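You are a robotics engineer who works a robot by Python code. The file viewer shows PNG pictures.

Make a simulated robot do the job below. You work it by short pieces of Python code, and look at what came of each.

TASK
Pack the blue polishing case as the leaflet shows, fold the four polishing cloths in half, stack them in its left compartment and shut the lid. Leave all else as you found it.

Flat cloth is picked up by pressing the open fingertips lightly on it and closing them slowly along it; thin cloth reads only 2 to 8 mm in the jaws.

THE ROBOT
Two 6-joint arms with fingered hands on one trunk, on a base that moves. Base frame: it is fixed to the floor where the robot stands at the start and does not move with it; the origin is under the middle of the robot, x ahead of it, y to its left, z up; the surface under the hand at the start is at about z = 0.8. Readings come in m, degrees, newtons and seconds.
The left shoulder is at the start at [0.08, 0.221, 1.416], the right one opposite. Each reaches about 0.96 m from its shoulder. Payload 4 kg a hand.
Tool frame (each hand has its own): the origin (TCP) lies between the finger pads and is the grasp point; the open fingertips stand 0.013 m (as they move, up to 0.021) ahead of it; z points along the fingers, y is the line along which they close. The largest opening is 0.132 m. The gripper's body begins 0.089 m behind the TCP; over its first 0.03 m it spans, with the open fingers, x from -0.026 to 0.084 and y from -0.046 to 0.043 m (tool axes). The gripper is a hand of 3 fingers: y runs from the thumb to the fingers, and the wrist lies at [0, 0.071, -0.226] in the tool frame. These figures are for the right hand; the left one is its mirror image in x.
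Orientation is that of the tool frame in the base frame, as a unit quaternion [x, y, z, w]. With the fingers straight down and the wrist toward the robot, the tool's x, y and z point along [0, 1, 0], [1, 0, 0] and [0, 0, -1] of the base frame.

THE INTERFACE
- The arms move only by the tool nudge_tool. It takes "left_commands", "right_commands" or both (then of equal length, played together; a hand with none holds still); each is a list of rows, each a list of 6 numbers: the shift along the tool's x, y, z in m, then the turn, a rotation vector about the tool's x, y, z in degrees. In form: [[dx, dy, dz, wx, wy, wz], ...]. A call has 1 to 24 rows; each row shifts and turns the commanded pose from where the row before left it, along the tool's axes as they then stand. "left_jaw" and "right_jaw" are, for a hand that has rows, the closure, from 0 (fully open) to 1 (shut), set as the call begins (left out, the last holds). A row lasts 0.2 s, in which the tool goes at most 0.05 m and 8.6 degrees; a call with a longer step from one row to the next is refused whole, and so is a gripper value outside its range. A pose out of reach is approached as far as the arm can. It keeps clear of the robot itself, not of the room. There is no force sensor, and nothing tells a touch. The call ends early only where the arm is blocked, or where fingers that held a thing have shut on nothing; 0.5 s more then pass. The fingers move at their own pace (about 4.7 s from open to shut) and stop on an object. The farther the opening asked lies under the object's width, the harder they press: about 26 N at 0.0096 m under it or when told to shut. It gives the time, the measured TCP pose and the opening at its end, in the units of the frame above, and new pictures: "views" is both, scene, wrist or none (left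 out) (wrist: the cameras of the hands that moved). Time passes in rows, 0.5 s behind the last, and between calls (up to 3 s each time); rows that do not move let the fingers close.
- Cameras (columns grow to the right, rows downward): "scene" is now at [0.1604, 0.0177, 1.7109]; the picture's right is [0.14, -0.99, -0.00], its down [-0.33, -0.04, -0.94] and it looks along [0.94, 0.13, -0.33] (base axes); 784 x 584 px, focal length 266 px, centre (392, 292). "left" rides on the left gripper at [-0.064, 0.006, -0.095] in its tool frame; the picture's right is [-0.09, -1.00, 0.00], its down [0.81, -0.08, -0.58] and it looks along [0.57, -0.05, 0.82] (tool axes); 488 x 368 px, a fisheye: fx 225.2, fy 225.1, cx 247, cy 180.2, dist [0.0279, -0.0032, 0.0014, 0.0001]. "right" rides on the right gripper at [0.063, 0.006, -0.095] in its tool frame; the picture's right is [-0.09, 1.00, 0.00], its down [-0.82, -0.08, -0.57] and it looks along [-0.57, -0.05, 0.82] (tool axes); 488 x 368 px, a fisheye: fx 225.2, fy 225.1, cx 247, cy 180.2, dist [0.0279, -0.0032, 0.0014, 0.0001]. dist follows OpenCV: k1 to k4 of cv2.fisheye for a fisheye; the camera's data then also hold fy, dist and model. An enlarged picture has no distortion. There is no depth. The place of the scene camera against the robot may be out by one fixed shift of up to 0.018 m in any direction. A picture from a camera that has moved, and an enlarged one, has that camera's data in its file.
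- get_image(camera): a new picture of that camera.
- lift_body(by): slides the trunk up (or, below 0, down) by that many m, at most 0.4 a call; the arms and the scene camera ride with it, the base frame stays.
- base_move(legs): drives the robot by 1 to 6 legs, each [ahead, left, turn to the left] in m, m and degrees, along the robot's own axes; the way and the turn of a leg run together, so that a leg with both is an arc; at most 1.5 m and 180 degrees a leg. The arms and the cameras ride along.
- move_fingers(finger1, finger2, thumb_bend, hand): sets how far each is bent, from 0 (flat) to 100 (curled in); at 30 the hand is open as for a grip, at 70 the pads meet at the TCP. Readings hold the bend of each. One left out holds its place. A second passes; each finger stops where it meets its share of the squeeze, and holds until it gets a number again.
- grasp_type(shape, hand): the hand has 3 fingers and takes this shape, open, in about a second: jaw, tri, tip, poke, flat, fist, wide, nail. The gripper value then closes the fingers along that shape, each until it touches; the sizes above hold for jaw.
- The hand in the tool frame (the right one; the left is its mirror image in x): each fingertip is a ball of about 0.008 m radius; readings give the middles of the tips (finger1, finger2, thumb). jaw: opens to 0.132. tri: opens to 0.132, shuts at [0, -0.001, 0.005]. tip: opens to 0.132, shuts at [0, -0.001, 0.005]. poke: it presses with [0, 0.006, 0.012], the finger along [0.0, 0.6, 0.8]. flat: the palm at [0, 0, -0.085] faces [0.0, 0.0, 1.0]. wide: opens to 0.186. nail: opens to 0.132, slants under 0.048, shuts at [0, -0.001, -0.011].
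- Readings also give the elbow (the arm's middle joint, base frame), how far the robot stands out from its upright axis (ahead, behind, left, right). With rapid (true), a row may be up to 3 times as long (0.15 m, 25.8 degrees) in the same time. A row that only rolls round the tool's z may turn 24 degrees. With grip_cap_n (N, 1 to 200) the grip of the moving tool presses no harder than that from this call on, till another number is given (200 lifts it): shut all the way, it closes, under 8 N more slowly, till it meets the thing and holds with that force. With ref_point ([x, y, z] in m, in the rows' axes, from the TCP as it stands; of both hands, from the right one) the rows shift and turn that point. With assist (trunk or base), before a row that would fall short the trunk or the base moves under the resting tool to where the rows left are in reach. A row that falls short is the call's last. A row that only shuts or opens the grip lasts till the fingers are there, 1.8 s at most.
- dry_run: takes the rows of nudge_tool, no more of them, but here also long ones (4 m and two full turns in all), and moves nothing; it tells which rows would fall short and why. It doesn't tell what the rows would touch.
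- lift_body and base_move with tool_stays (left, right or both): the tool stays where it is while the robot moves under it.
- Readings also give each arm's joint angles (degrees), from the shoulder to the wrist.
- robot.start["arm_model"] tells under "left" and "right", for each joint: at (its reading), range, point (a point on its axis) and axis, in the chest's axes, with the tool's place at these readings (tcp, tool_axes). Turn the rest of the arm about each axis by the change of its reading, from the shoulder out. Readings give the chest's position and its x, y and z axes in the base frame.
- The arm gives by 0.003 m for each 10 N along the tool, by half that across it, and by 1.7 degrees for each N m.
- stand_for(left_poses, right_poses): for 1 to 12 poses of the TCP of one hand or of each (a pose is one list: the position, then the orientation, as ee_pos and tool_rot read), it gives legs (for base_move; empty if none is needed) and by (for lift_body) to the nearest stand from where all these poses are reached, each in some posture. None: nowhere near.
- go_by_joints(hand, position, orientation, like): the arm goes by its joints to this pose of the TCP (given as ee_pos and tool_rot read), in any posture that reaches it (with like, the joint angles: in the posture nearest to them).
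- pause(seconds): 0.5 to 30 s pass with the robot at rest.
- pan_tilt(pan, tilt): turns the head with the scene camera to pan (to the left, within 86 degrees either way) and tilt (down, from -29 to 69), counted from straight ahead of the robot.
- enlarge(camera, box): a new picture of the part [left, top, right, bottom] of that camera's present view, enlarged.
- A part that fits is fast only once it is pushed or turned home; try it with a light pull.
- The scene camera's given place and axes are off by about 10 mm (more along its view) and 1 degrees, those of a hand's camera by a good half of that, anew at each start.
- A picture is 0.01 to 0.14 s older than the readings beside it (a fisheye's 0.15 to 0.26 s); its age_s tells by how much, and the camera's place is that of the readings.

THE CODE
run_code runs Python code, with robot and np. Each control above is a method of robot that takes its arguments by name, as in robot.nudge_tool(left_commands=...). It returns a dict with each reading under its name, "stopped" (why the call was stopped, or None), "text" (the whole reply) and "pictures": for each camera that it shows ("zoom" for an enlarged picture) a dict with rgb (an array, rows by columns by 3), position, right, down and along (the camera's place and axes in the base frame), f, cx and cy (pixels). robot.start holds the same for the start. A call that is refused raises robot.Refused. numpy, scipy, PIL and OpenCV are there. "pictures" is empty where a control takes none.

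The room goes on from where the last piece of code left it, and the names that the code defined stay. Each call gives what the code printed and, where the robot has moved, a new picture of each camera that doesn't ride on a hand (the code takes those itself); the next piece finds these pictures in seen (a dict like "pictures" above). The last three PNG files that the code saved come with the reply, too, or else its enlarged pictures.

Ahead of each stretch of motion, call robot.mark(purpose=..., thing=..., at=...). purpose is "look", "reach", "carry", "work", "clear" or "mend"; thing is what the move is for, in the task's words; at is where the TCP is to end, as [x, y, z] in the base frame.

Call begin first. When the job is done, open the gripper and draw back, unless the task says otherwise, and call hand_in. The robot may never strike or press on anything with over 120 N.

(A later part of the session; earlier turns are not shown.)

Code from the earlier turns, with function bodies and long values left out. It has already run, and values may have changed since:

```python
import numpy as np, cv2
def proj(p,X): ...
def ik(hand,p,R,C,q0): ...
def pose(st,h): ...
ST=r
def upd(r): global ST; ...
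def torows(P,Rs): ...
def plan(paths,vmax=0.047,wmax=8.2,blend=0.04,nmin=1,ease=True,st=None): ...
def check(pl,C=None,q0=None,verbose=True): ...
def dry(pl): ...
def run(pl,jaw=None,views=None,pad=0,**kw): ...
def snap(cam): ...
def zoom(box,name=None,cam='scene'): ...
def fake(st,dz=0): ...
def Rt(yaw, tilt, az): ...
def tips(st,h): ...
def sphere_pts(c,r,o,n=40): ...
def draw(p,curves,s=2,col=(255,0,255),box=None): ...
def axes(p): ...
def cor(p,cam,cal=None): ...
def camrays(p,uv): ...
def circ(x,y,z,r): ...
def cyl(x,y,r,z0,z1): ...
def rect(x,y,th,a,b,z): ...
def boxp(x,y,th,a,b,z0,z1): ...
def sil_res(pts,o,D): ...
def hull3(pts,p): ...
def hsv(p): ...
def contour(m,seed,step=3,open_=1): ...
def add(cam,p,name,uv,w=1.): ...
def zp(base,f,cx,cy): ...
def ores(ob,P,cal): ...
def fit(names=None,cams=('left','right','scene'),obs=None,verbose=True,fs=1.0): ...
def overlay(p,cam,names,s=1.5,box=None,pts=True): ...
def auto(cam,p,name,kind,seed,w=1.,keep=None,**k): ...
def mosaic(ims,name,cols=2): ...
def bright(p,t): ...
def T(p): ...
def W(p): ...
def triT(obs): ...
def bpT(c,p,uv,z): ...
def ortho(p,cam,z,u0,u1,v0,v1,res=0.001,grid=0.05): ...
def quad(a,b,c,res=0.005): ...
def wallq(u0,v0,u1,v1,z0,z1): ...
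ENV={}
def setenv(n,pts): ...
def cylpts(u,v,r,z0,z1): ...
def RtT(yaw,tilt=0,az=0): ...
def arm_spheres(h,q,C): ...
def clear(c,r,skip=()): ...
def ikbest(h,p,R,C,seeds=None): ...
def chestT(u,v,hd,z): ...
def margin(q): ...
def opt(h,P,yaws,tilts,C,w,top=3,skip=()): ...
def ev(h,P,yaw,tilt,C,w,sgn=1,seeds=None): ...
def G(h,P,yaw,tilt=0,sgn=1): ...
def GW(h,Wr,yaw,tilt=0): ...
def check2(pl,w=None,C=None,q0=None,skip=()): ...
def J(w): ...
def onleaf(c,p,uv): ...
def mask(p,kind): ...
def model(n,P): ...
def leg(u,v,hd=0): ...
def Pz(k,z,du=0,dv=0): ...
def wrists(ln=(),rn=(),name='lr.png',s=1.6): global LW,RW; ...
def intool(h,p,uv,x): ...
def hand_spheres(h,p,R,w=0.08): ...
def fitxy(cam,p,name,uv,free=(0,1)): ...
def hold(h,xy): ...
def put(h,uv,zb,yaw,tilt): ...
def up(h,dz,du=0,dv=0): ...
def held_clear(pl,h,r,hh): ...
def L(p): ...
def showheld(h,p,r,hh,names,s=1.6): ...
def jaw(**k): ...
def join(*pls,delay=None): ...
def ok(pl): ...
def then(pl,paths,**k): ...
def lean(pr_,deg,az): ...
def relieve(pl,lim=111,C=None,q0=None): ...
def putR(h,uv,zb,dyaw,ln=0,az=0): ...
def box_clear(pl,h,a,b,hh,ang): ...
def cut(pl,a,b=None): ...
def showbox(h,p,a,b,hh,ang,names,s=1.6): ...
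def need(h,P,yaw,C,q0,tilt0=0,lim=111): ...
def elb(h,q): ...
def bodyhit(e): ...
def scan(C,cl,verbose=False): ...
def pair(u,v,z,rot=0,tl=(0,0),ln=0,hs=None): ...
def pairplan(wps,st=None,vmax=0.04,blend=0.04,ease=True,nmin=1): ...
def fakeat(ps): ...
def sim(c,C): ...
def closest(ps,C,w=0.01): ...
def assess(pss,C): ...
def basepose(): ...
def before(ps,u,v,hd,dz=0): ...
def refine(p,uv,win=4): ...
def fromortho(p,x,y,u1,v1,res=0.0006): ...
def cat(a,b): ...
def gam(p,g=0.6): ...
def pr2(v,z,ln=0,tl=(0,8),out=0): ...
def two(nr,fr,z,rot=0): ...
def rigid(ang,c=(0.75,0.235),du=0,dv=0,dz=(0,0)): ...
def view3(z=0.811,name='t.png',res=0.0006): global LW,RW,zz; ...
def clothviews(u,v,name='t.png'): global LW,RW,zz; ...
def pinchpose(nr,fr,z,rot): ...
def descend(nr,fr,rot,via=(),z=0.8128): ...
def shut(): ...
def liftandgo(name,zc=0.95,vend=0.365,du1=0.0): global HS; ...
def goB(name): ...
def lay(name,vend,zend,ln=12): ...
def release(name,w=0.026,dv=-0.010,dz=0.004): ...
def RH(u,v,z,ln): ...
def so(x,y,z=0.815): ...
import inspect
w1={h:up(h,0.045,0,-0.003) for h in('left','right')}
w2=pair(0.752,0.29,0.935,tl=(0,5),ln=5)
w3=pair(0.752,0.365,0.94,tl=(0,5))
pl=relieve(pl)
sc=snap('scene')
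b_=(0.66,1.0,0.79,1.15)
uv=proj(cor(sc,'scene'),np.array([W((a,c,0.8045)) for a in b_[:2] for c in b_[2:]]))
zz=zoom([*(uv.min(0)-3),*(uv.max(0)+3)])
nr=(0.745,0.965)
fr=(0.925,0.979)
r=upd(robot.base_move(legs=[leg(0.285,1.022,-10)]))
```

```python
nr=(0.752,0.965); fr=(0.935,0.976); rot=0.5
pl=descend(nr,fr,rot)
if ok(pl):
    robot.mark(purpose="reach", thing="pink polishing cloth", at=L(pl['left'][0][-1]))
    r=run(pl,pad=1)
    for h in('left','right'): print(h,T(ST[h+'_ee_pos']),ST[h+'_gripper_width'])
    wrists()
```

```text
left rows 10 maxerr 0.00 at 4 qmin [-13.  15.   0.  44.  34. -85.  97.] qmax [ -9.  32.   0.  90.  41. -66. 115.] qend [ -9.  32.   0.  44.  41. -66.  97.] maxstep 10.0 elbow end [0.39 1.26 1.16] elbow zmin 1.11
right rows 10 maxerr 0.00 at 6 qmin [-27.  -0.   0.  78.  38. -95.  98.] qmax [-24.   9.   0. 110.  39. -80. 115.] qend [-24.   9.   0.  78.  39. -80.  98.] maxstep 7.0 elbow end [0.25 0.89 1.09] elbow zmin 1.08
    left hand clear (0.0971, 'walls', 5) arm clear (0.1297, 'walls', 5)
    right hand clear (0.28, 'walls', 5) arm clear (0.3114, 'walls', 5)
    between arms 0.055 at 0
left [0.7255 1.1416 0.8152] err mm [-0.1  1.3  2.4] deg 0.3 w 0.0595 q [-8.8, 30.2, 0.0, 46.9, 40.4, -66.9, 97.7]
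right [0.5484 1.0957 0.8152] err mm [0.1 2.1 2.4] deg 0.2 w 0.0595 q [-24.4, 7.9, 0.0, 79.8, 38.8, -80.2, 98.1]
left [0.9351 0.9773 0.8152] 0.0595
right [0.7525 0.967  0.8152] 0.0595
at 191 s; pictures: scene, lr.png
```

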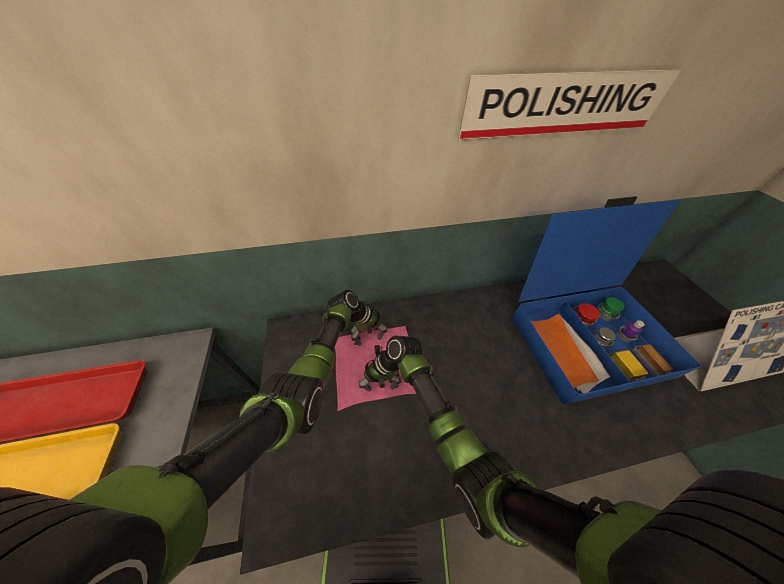

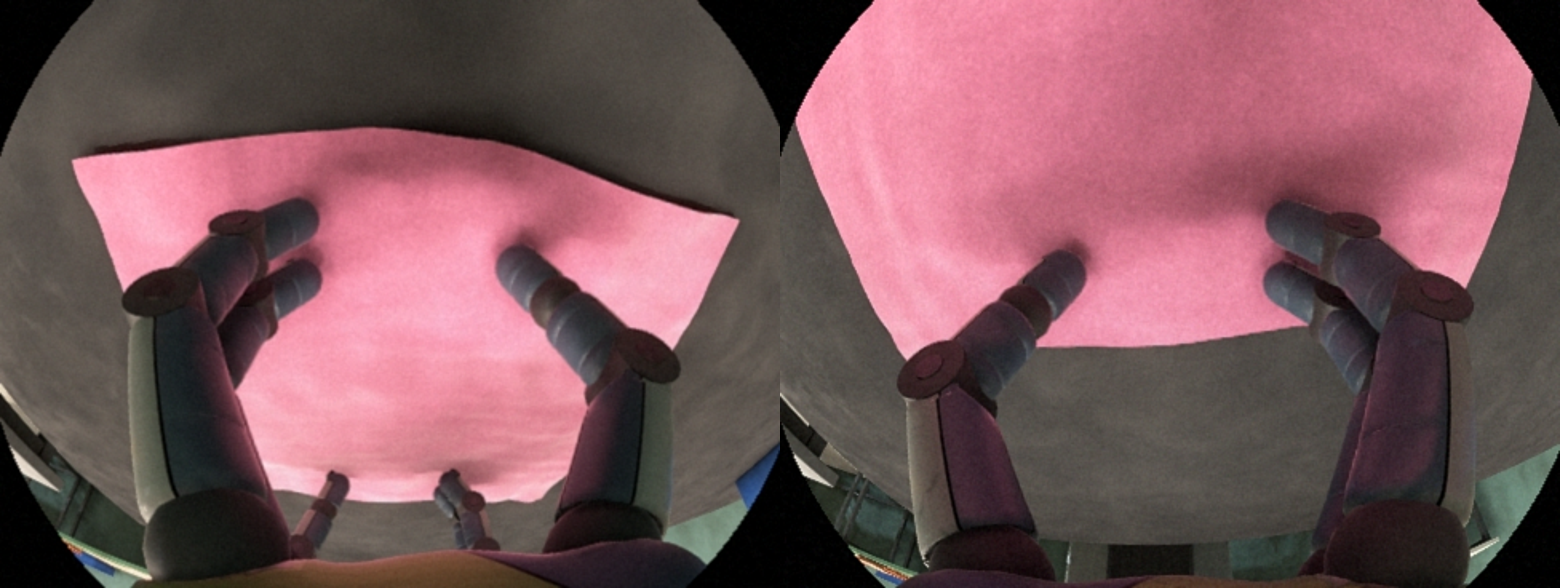

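```python
robot.mark(purpose="reach", thing="pink polishing cloth (pinch)", at=L(ST['left_ee_pos']))
jaw(left=0.028,right=0.028,cap=7); wrists()
```

```text
left w 0.0307 [0.7258, 1.1428, 0.8139] [[-0.0114, 0.0207, 0.0034], [0.0118, 0.0204, 0.0036], [-0.0003, -0.0211, 0.0014]] None
right w 0.0331 [0.5485, 1.0964, 0.8142] [[0.0127, 0.0215, 0.0049], [-0.0116, 0.0204, 0.0035], [-0.0005, -0.0244, 0.0028]] None
at 192 s; pictures: scene, lr.png
```

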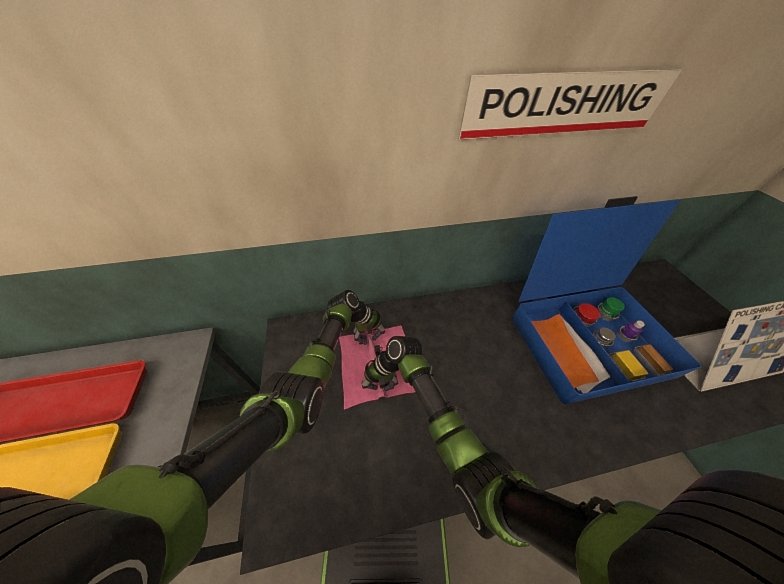

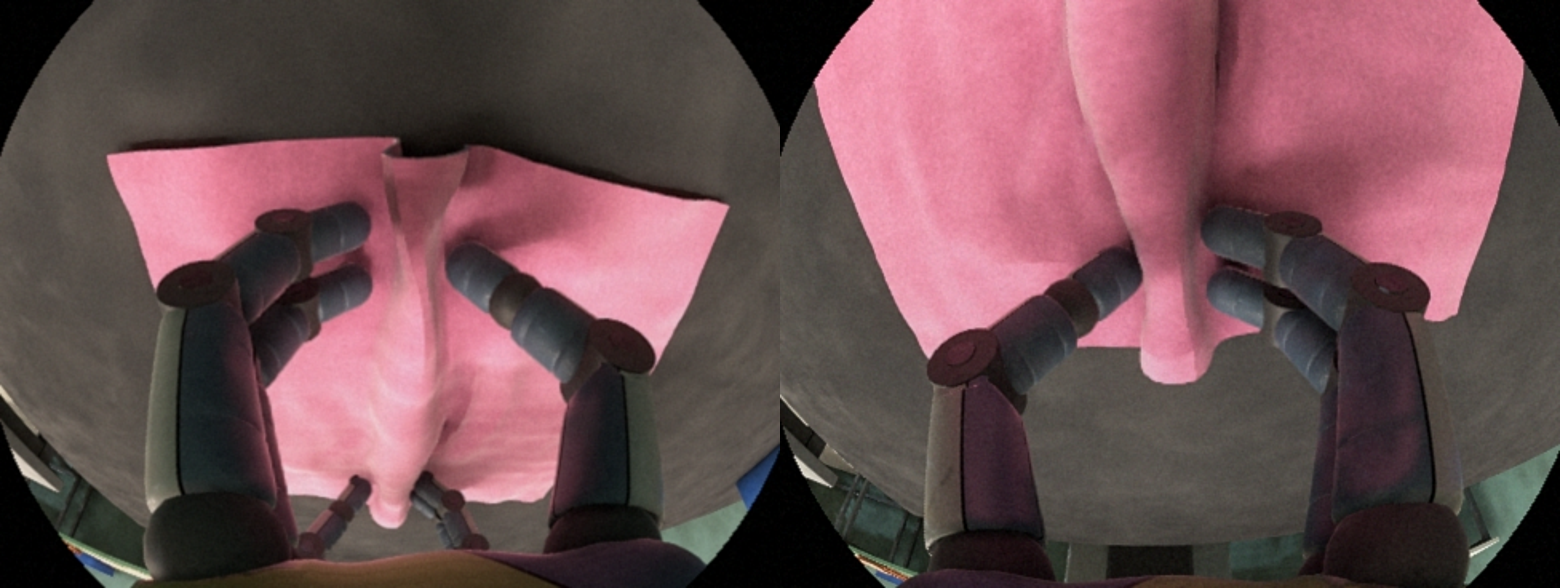

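```python
shut(); wrists(); clothviews(0.84,0.97)
```

```text
left None 0.0072 [0.9355 0.9772 0.8136] [[-0.0119, 0.0068, 0.0025], [0.0119, 0.007, 0.0046], [0.0005, -0.0086, 0.0012]]
right None 0.0094 [0.7521 0.9661 0.8135] [[0.0116, 0.0074, 0.0039], [-0.0121, 0.007, 0.0032], [0.0, -0.0088, 0.0019]]
at 195 s; pictures: scene, lr.png, t.png
```

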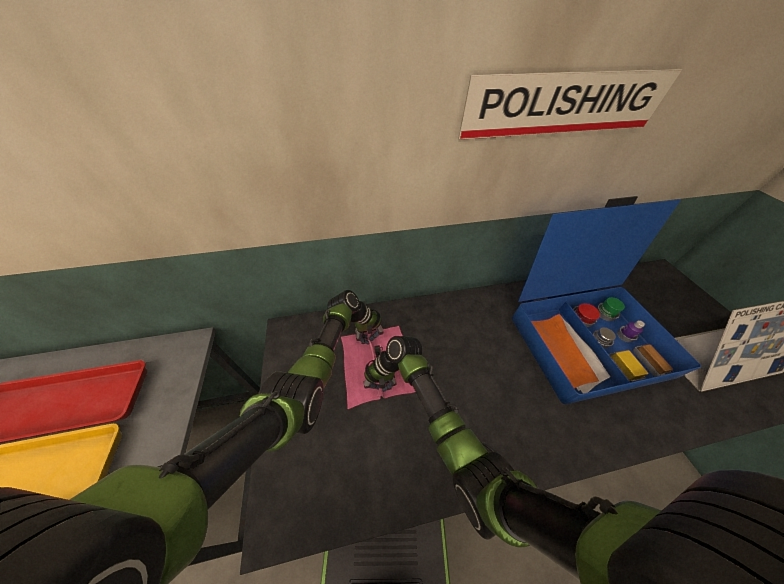

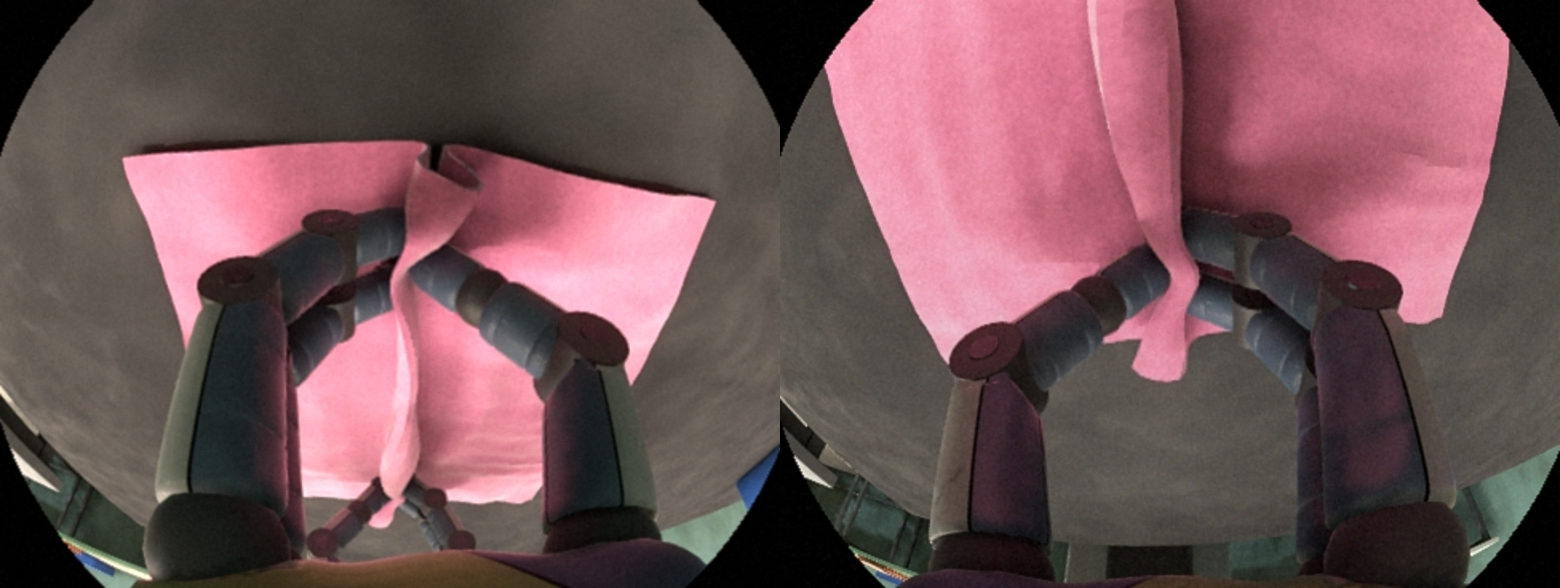

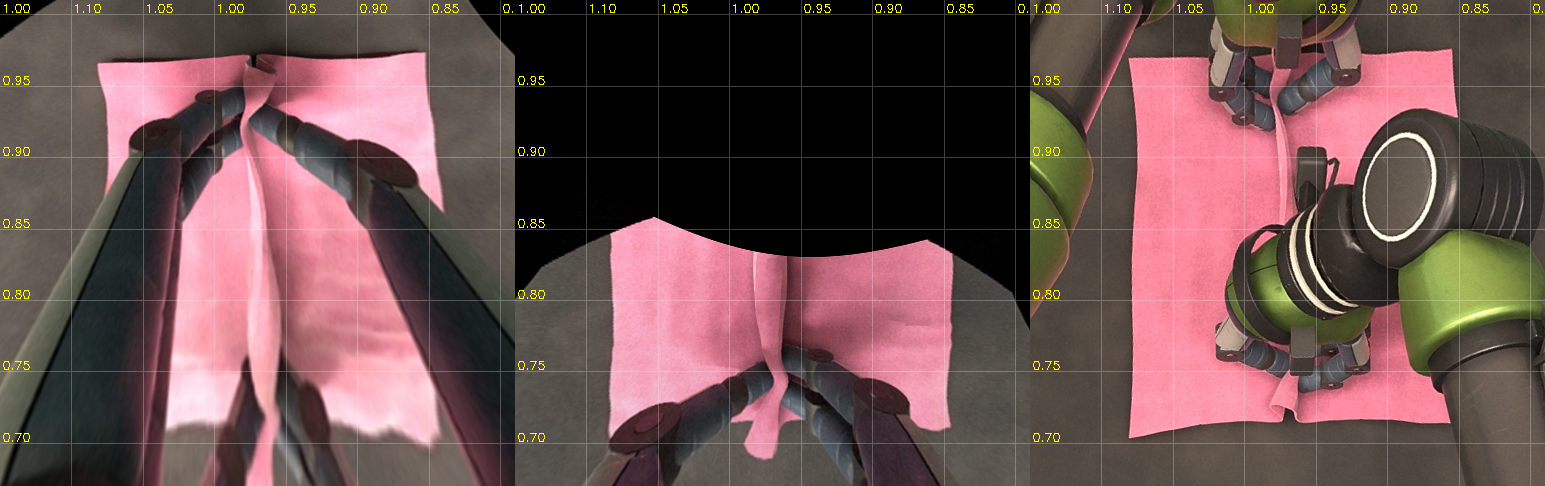

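```python
r=liftandgo("pink polishing cloth"); wrists(); print(ST['left_gripper_width'],ST['right_gripper_width'])
```

```text
{'right': array([0.6769, 0.9686, 0.95  ]), 'left': array([0.8607, 0.9641, 0.95  ])}
left lean [0. 0. 0. 0. 0. 0. 0. 0. 0. 0.] max turn/row 2.4
right lean [0. 0. 0. 0. 0. 0. 0. 0. 0. 0.] max turn/row 0.6
left rows 9 maxerr 0.00 at 8 qmin [-14.  13.   0.  44.  33. -84.  97.] qmax [ -9.  32.   0.  95.  41. -66. 115.] qend [-14.  13.   0.  95.  33. -84. 115.] maxstep 8.0 elbow end [0.29 1.26 1.1 ] elbow zmin 1.10
right rows 9 maxerr 0.00 at 7 qmin [-27.  -2.   0.  79.  38. -96.  98.] qmax [-24.   8.   0. 114.  39. -80. 116.] qend [-27.  -2.   0. 114.  38. -96. 116.] maxstep 5.0 elbow end [0.19 0.86 1.08] elbow zmin 1.08
    left hand clear (0.0964, 'walls', 0) arm clear (0.1286, 'walls', 0)
    right hand clear (0.28, 'walls', 0) arm clear (0.3115, 'walls', 0)
    between arms 0.048 at 9
left [0.654  1.1134 0.9499] err mm [-1.1 -0.7 -0.1] deg 0.3 w 0.0055 q [-14.7, 12.3, 0.0, 96.1, 32.9, -83.6, 115.3]
right [0.4743 1.0819 0.9498] err mm [ 0.3 -0.6 -0.2] deg 0.1 w 0.0086 q [-27.0, -2.3, 0.0, 114.3, 38.1, -96.5, 116.5]
0.0055 0.0086
at 199 s; pictures: scene, lr.png
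```

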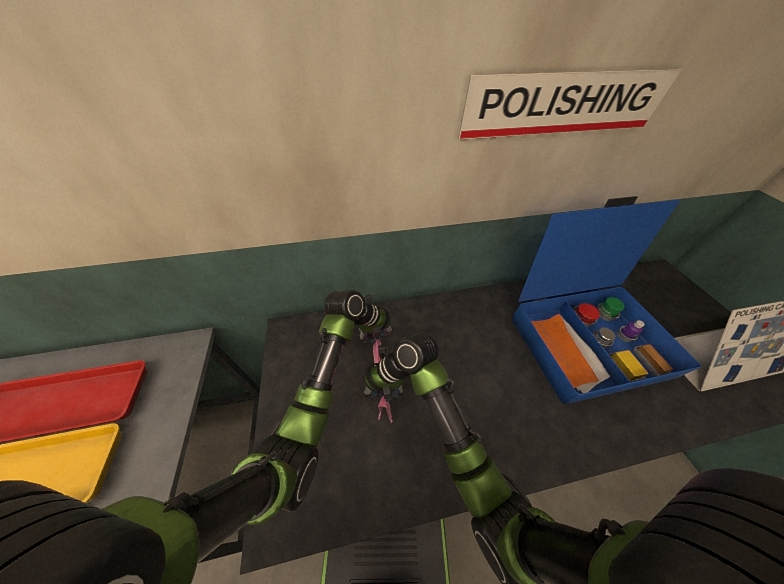

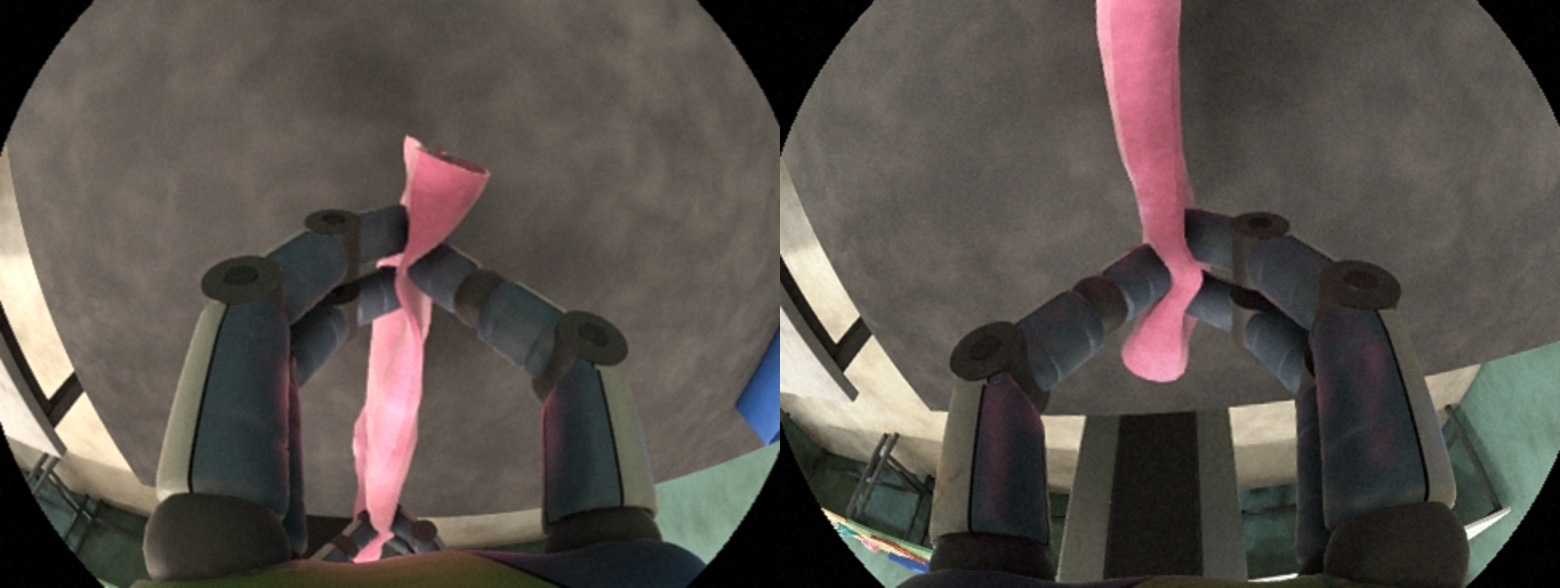

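```python
SC_A=snap('scene')
ZH_A=zoom([575,175,690,240],'h.png'); ZS_A=zoom([505,280,640,410],'s.png'); ZL_A=zoom([490,180,710,410],'l.png')
```

```text
at 199 s; pictures: h.png, s.png, l.png
```

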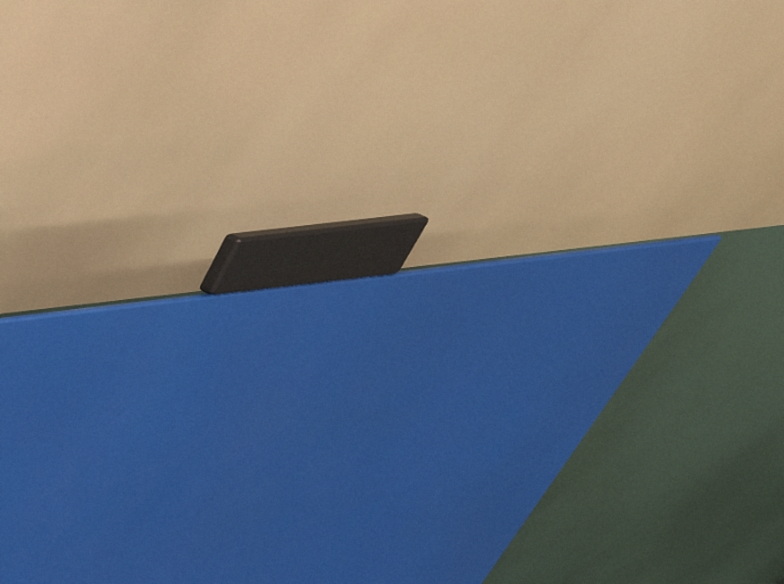

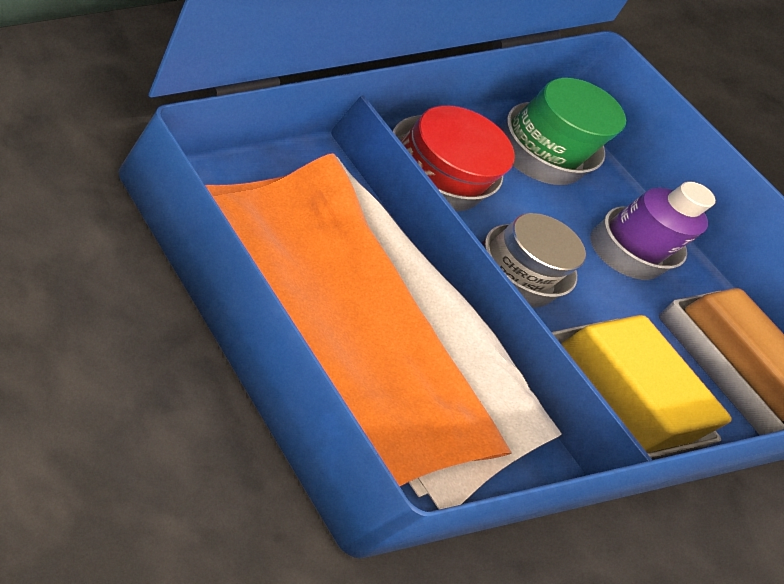

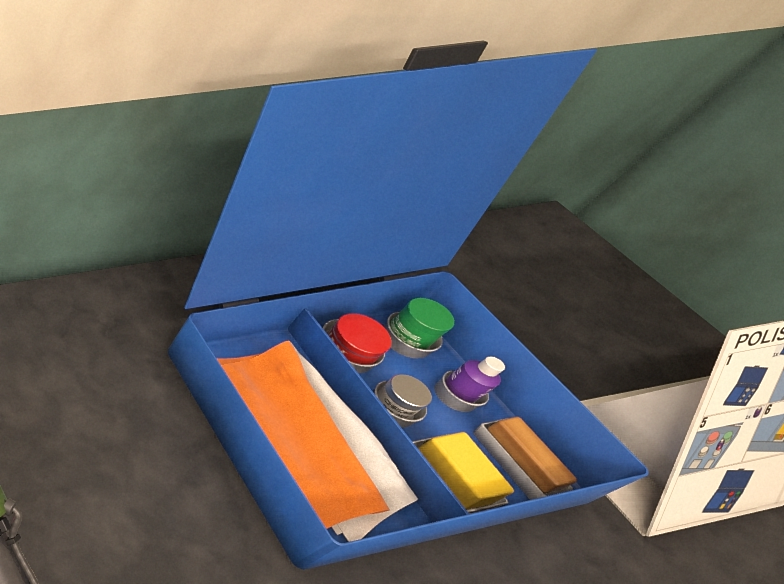

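```python
for uv in [(333,154),(511,455),(561,434),(403,486)]:
    print(uv,[np.round(bpT('scene',ZS_A,uv,z),3) for z in (0.82,0.84,0.86)])
r=goB("pink polishing cloth"); wrists(); view3(0.835)
```

```text
(333, 154) [array([0.896, 0.21 , 0.82 ]), array([0.886, 0.228, 0.84 ]), array([0.875, 0.246, 0.86 ])]
(511, 455) [array([0.623, 0.242, 0.82 ]), array([0.619, 0.259, 0.84 ]), array([0.614, 0.277, 0.86 ])]
(561, 434) [array([0.63 , 0.193, 0.82 ]), array([0.625, 0.211, 0.84 ]), array([0.621, 0.23 , 0.86 ])]
(403, 486) [array([0.618, 0.337, 0.82 ]), array([0.614, 0.352, 0.84 ]), array([0.609, 0.368, 0.86 ])]
None [0.2854 0.4207 0.    ] [0.1974, 0.4685, 2.2] [0.8469 0.3747 0.9493] [0.6646 0.3716 0.9499] 0.0055 0.0086
at 203 s; pictures: scene, lr.png, t.png
```

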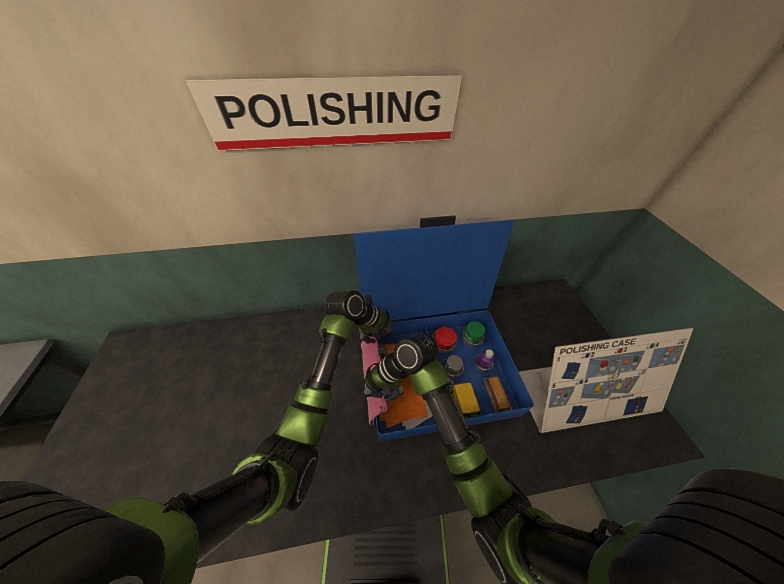

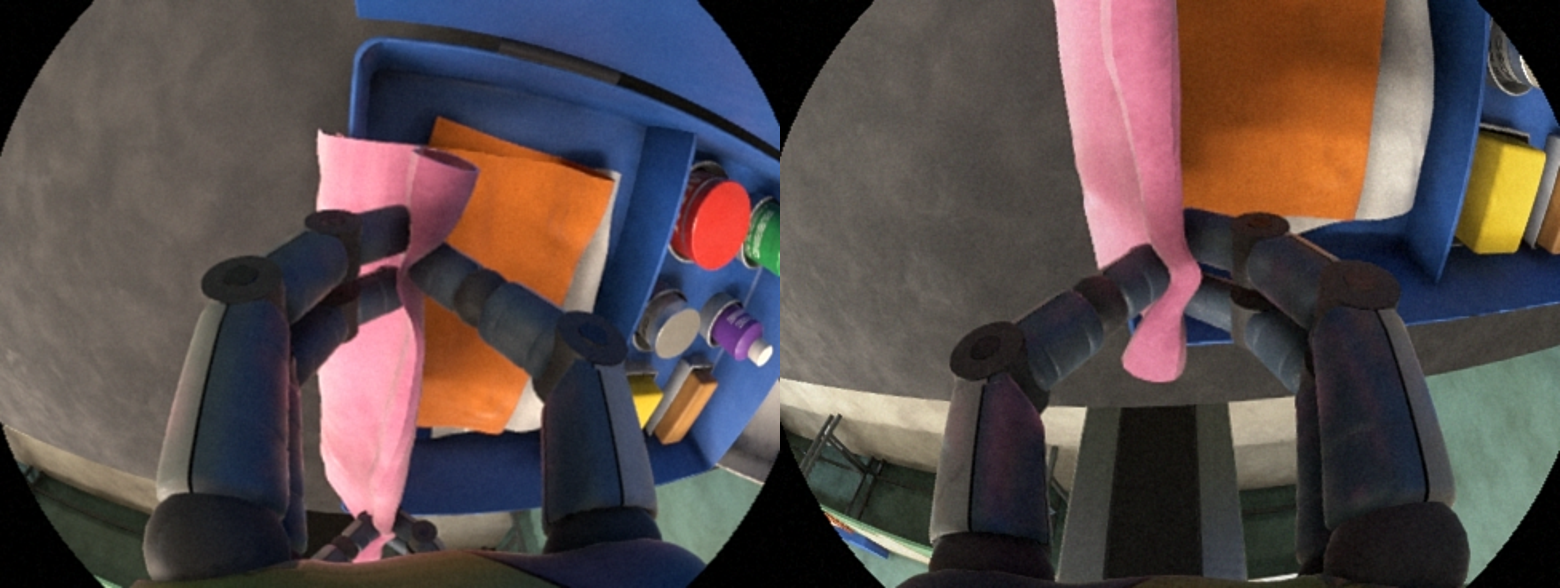

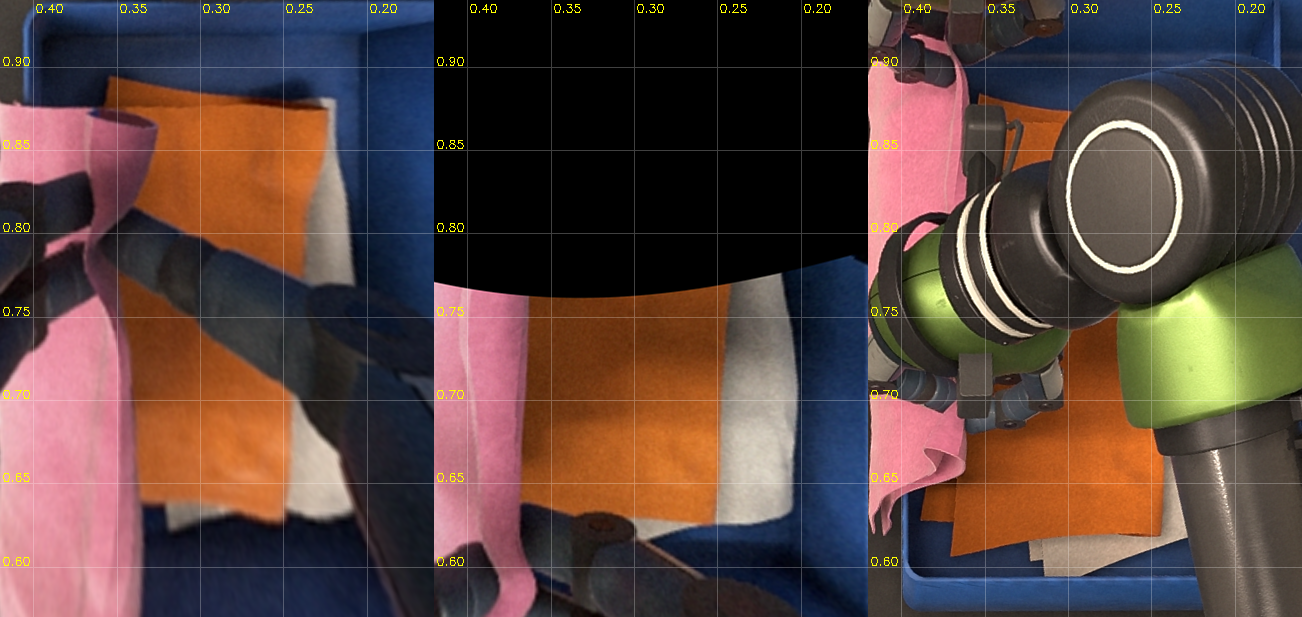

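```python
r=lay("pink polishing cloth",0.251,0.857); wrists(); view3(0.83)
```

```text
left rows 9 maxerr 0.00 at 1 qmin [-31.  13.   0.  59.  19. -83. 115.] qmax [-15.  28.   0.  95.  33. -64. 122.] qend [-31.  28.   0.  59.  19. -64. 122.] maxstep 6.0 elbow end [0.45 0.59 1.15] elbow zmin 1.10
right rows 9 maxerr 0.00 at 3 qmin [ -27.   -7.    0.   99.   38. -100.   86.] qmax [  1.  -2.   0. 113.  52. -95. 116.] qend [   1.   -6.    0.   99.   52. -100.   86.] maxstep 4.0 elbow end [0.28 0.25 1.08] elbow zmin 1.08
    left hand clear (0.0247, 'case', 9) arm clear (0.0955, 'lid', 9)
    right hand clear (0.0249, 'case', 9) arm clear (0.106, 'case', 9)
    between arms 0.047 at 0
open clear [(0.018, 'case'), (0.0181, 'case')]
left [0.7789 0.4103 0.8571] err mm [ 0.5 -1.2  0.1] deg 0.1 w 0.0055 q [-31.4, 27.1, 0.0, 60.5, 18.5, -64.9, 122.4]
right [0.5987 0.3751 0.857 ] err mm [ 0.6 -0.4 -0. ] deg 0.4 w 0.0036 q [0.6, -6.8, 0.0, 99.8, 52.2, -99.5, 86.3]
at 206 s; pictures: scene, lr.png, t.png
```

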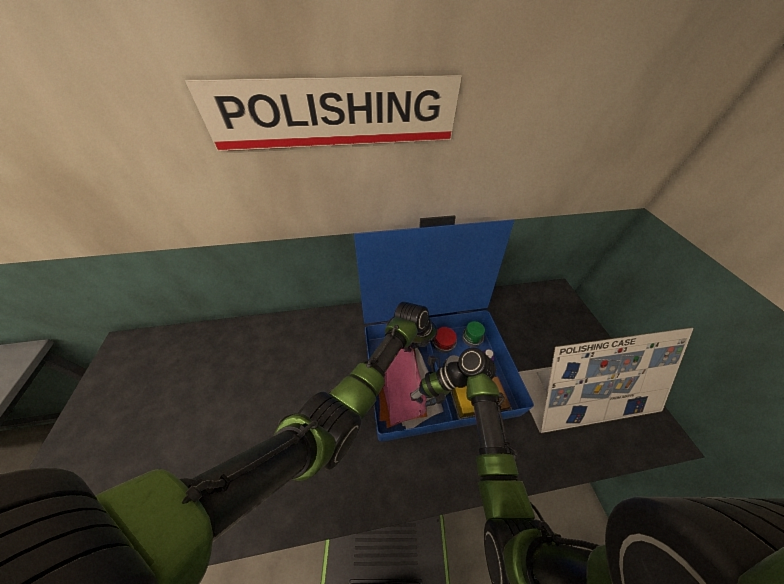

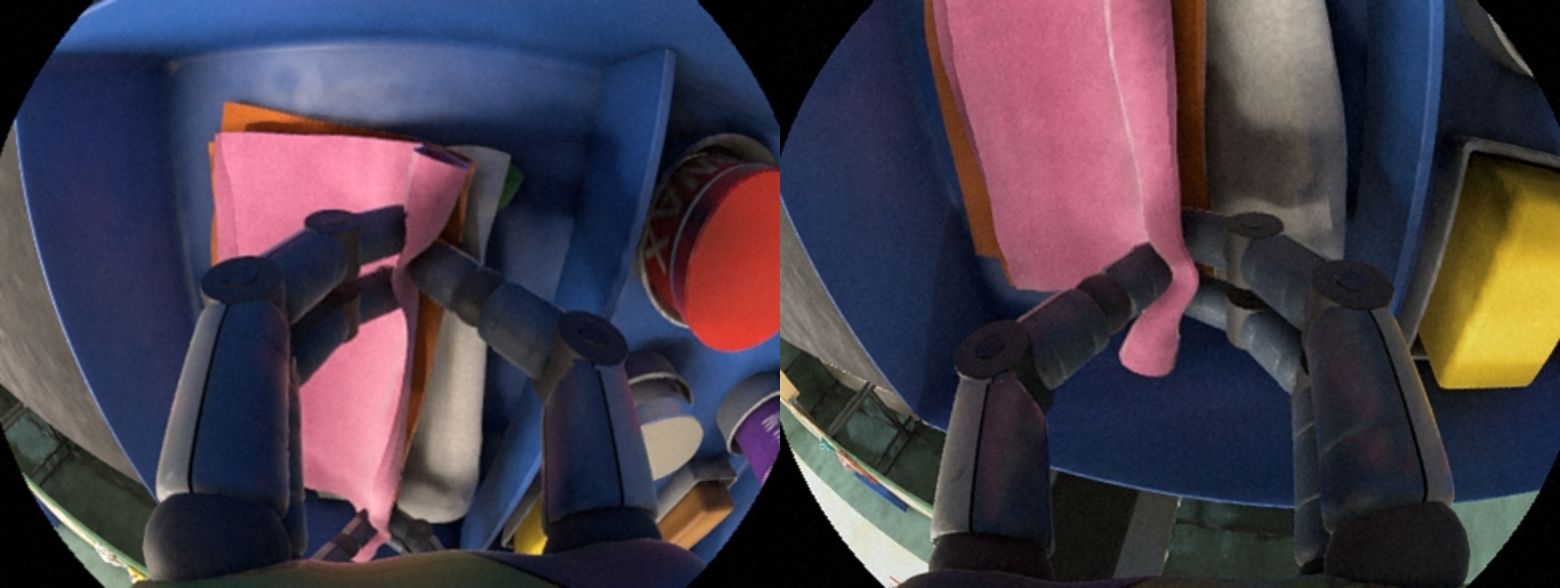

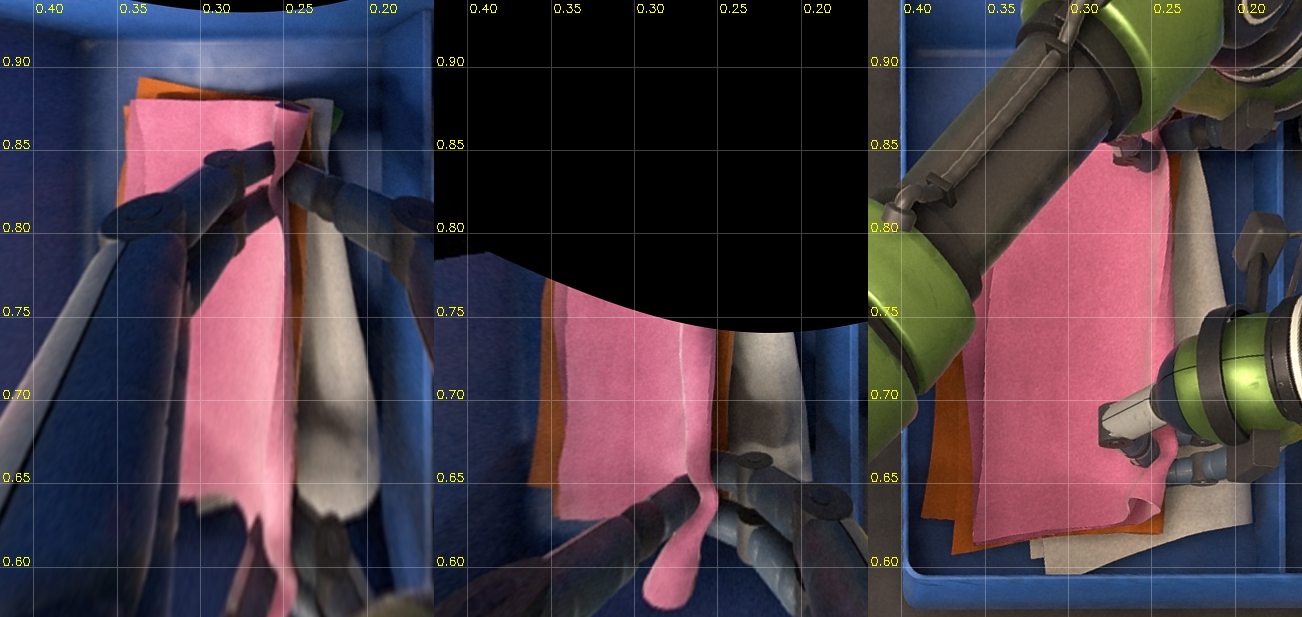

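```python
r=release("pink polishing cloth",dv=-0.011,dz=0.005); wrists()
```

```text
[(0.0138, 'case'), (0.0143, 'case')]
left [0.7809 0.3995 0.8617] err mm [-0.2 -0.  -0.4] deg 0.1 w 0.0259 q [-32.3, 28.3, 0.0, 59.3, 18.1, -64.6, 123.3]
right [0.6008 0.3643 0.8615] err mm [-0.1 -0.  -0.5] deg 0.2 w 0.0247 q [2.4, -6.5, 0.0, 100.3, 52.2, -101.4, 85.7]
at 208 s; pictures: scene, lr.png
```

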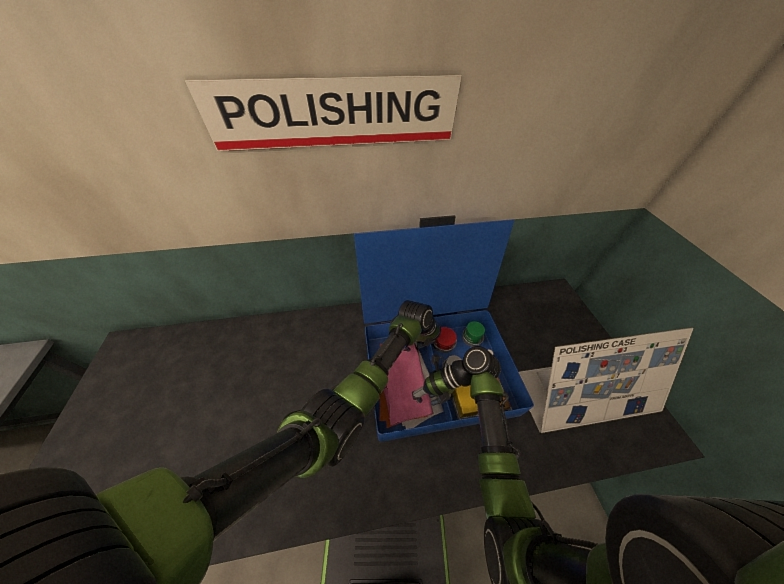

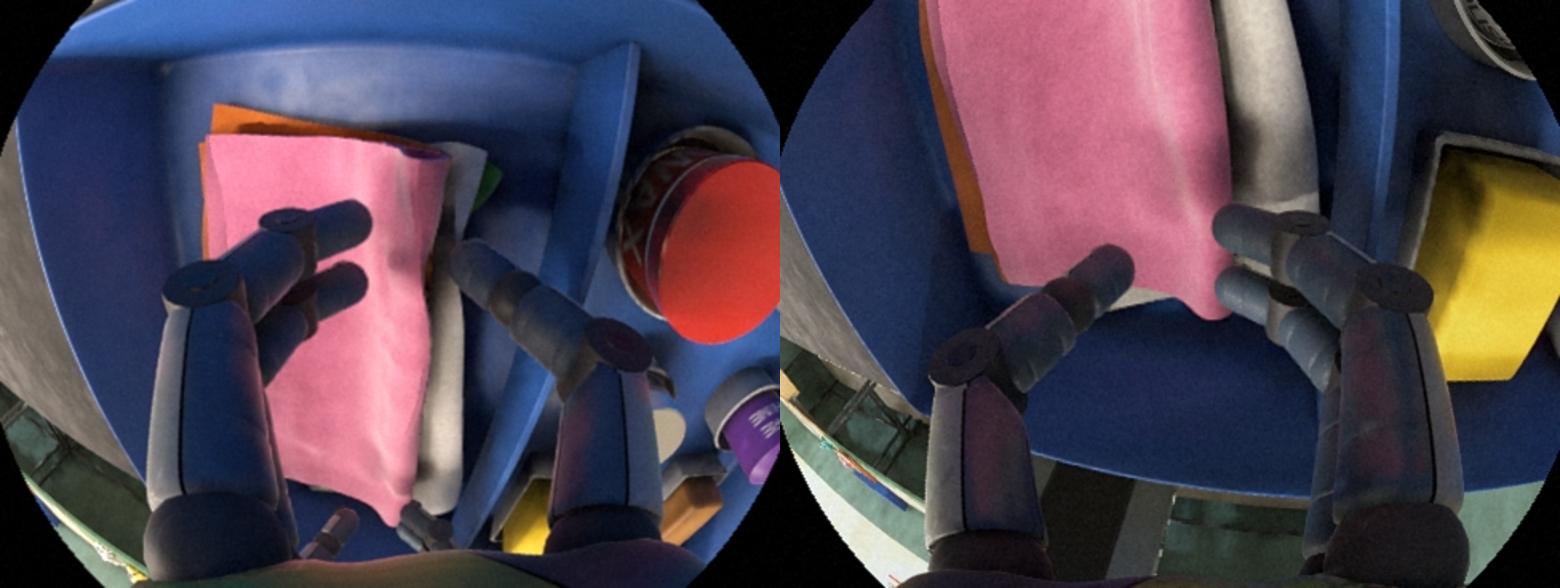

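```python
SC_B=snap('scene')
ZH_B=zoom([405,200,470,250],'h.png'); ZL_B=zoom([340,200,540,350],'l.png'); ZF_B=zoom([365,385,545,455],'f.png')
print(ENV.keys() if hasattr(ENV,'keys') else ENV)
print(ENV['lid'] if hasattr(ENV,'keys') else '')
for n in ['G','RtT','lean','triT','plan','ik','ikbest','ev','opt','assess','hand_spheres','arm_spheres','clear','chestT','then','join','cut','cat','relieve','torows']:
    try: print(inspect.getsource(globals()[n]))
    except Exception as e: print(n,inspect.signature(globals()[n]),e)
```

```text
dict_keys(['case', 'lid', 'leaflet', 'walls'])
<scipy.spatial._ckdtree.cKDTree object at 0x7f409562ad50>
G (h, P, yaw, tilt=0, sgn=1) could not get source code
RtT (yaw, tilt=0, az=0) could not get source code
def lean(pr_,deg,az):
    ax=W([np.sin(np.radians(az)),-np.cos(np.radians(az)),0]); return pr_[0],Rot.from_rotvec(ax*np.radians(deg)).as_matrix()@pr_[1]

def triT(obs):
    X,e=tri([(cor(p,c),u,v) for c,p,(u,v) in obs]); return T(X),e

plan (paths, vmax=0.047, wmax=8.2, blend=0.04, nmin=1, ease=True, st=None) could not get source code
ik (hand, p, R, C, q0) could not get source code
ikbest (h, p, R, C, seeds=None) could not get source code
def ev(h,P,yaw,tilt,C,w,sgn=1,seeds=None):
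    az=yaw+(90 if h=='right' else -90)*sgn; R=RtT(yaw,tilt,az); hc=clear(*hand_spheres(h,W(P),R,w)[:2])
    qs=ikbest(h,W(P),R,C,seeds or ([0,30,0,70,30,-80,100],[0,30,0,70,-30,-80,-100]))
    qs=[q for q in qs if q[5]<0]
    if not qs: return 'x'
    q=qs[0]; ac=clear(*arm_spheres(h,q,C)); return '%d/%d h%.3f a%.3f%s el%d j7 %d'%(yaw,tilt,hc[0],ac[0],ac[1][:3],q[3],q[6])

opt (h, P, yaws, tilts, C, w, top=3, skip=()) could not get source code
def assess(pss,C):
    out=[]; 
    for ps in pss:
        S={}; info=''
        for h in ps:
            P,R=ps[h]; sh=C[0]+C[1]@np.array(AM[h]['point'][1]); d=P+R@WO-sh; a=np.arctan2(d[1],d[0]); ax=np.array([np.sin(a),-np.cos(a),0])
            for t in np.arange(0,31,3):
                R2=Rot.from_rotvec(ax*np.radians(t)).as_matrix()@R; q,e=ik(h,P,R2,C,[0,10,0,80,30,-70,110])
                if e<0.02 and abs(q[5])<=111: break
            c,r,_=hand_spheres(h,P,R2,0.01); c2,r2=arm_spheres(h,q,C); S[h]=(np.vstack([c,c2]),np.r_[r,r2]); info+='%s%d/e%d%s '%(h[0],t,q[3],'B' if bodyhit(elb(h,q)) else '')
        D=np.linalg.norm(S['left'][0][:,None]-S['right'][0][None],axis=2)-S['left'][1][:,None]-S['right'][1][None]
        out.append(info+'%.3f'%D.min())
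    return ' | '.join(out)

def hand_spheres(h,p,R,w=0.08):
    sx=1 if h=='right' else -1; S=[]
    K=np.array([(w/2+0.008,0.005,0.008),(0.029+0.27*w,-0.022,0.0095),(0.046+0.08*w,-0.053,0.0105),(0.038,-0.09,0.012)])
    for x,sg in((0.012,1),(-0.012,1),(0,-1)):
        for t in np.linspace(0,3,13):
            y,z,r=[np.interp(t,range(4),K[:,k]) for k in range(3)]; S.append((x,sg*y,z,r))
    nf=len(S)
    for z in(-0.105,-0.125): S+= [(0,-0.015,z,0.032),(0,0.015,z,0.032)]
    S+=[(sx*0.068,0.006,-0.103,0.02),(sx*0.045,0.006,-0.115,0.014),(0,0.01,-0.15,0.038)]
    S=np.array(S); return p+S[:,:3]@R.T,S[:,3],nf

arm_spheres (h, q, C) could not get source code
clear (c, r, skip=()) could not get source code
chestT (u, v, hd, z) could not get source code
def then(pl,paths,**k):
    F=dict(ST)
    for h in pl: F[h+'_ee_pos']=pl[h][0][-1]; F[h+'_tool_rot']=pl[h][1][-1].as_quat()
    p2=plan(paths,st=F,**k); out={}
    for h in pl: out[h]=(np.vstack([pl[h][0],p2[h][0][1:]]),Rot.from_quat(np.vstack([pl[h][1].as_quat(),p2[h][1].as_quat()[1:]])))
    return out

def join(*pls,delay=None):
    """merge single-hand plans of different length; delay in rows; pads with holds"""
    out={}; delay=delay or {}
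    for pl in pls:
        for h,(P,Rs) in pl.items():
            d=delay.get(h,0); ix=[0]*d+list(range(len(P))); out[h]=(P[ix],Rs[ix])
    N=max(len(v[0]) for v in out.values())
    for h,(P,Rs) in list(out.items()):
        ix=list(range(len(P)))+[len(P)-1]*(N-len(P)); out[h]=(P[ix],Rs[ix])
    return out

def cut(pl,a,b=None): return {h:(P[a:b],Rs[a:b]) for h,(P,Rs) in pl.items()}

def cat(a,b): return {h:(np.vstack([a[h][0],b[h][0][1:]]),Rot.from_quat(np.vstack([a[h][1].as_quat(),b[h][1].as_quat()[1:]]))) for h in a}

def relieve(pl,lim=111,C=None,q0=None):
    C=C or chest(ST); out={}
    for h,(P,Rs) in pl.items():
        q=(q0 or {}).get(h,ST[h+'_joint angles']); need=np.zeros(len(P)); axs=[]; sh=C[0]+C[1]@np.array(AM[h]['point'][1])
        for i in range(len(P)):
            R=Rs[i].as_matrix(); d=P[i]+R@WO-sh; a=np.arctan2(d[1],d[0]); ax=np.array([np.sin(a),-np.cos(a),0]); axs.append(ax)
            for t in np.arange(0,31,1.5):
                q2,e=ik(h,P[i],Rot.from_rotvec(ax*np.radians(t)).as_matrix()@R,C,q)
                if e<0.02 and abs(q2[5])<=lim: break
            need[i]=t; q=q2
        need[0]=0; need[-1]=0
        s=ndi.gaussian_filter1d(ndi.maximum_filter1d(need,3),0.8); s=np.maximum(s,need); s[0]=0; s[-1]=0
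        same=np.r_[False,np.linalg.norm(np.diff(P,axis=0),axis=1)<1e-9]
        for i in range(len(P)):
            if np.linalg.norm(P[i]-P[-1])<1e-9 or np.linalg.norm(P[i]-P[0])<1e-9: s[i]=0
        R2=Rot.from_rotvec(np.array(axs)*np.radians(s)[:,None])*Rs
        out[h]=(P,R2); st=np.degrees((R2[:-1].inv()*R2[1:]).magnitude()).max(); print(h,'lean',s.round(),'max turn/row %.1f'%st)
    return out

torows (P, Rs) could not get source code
at 208 s; pictures: h.png, l.png, f.png
```

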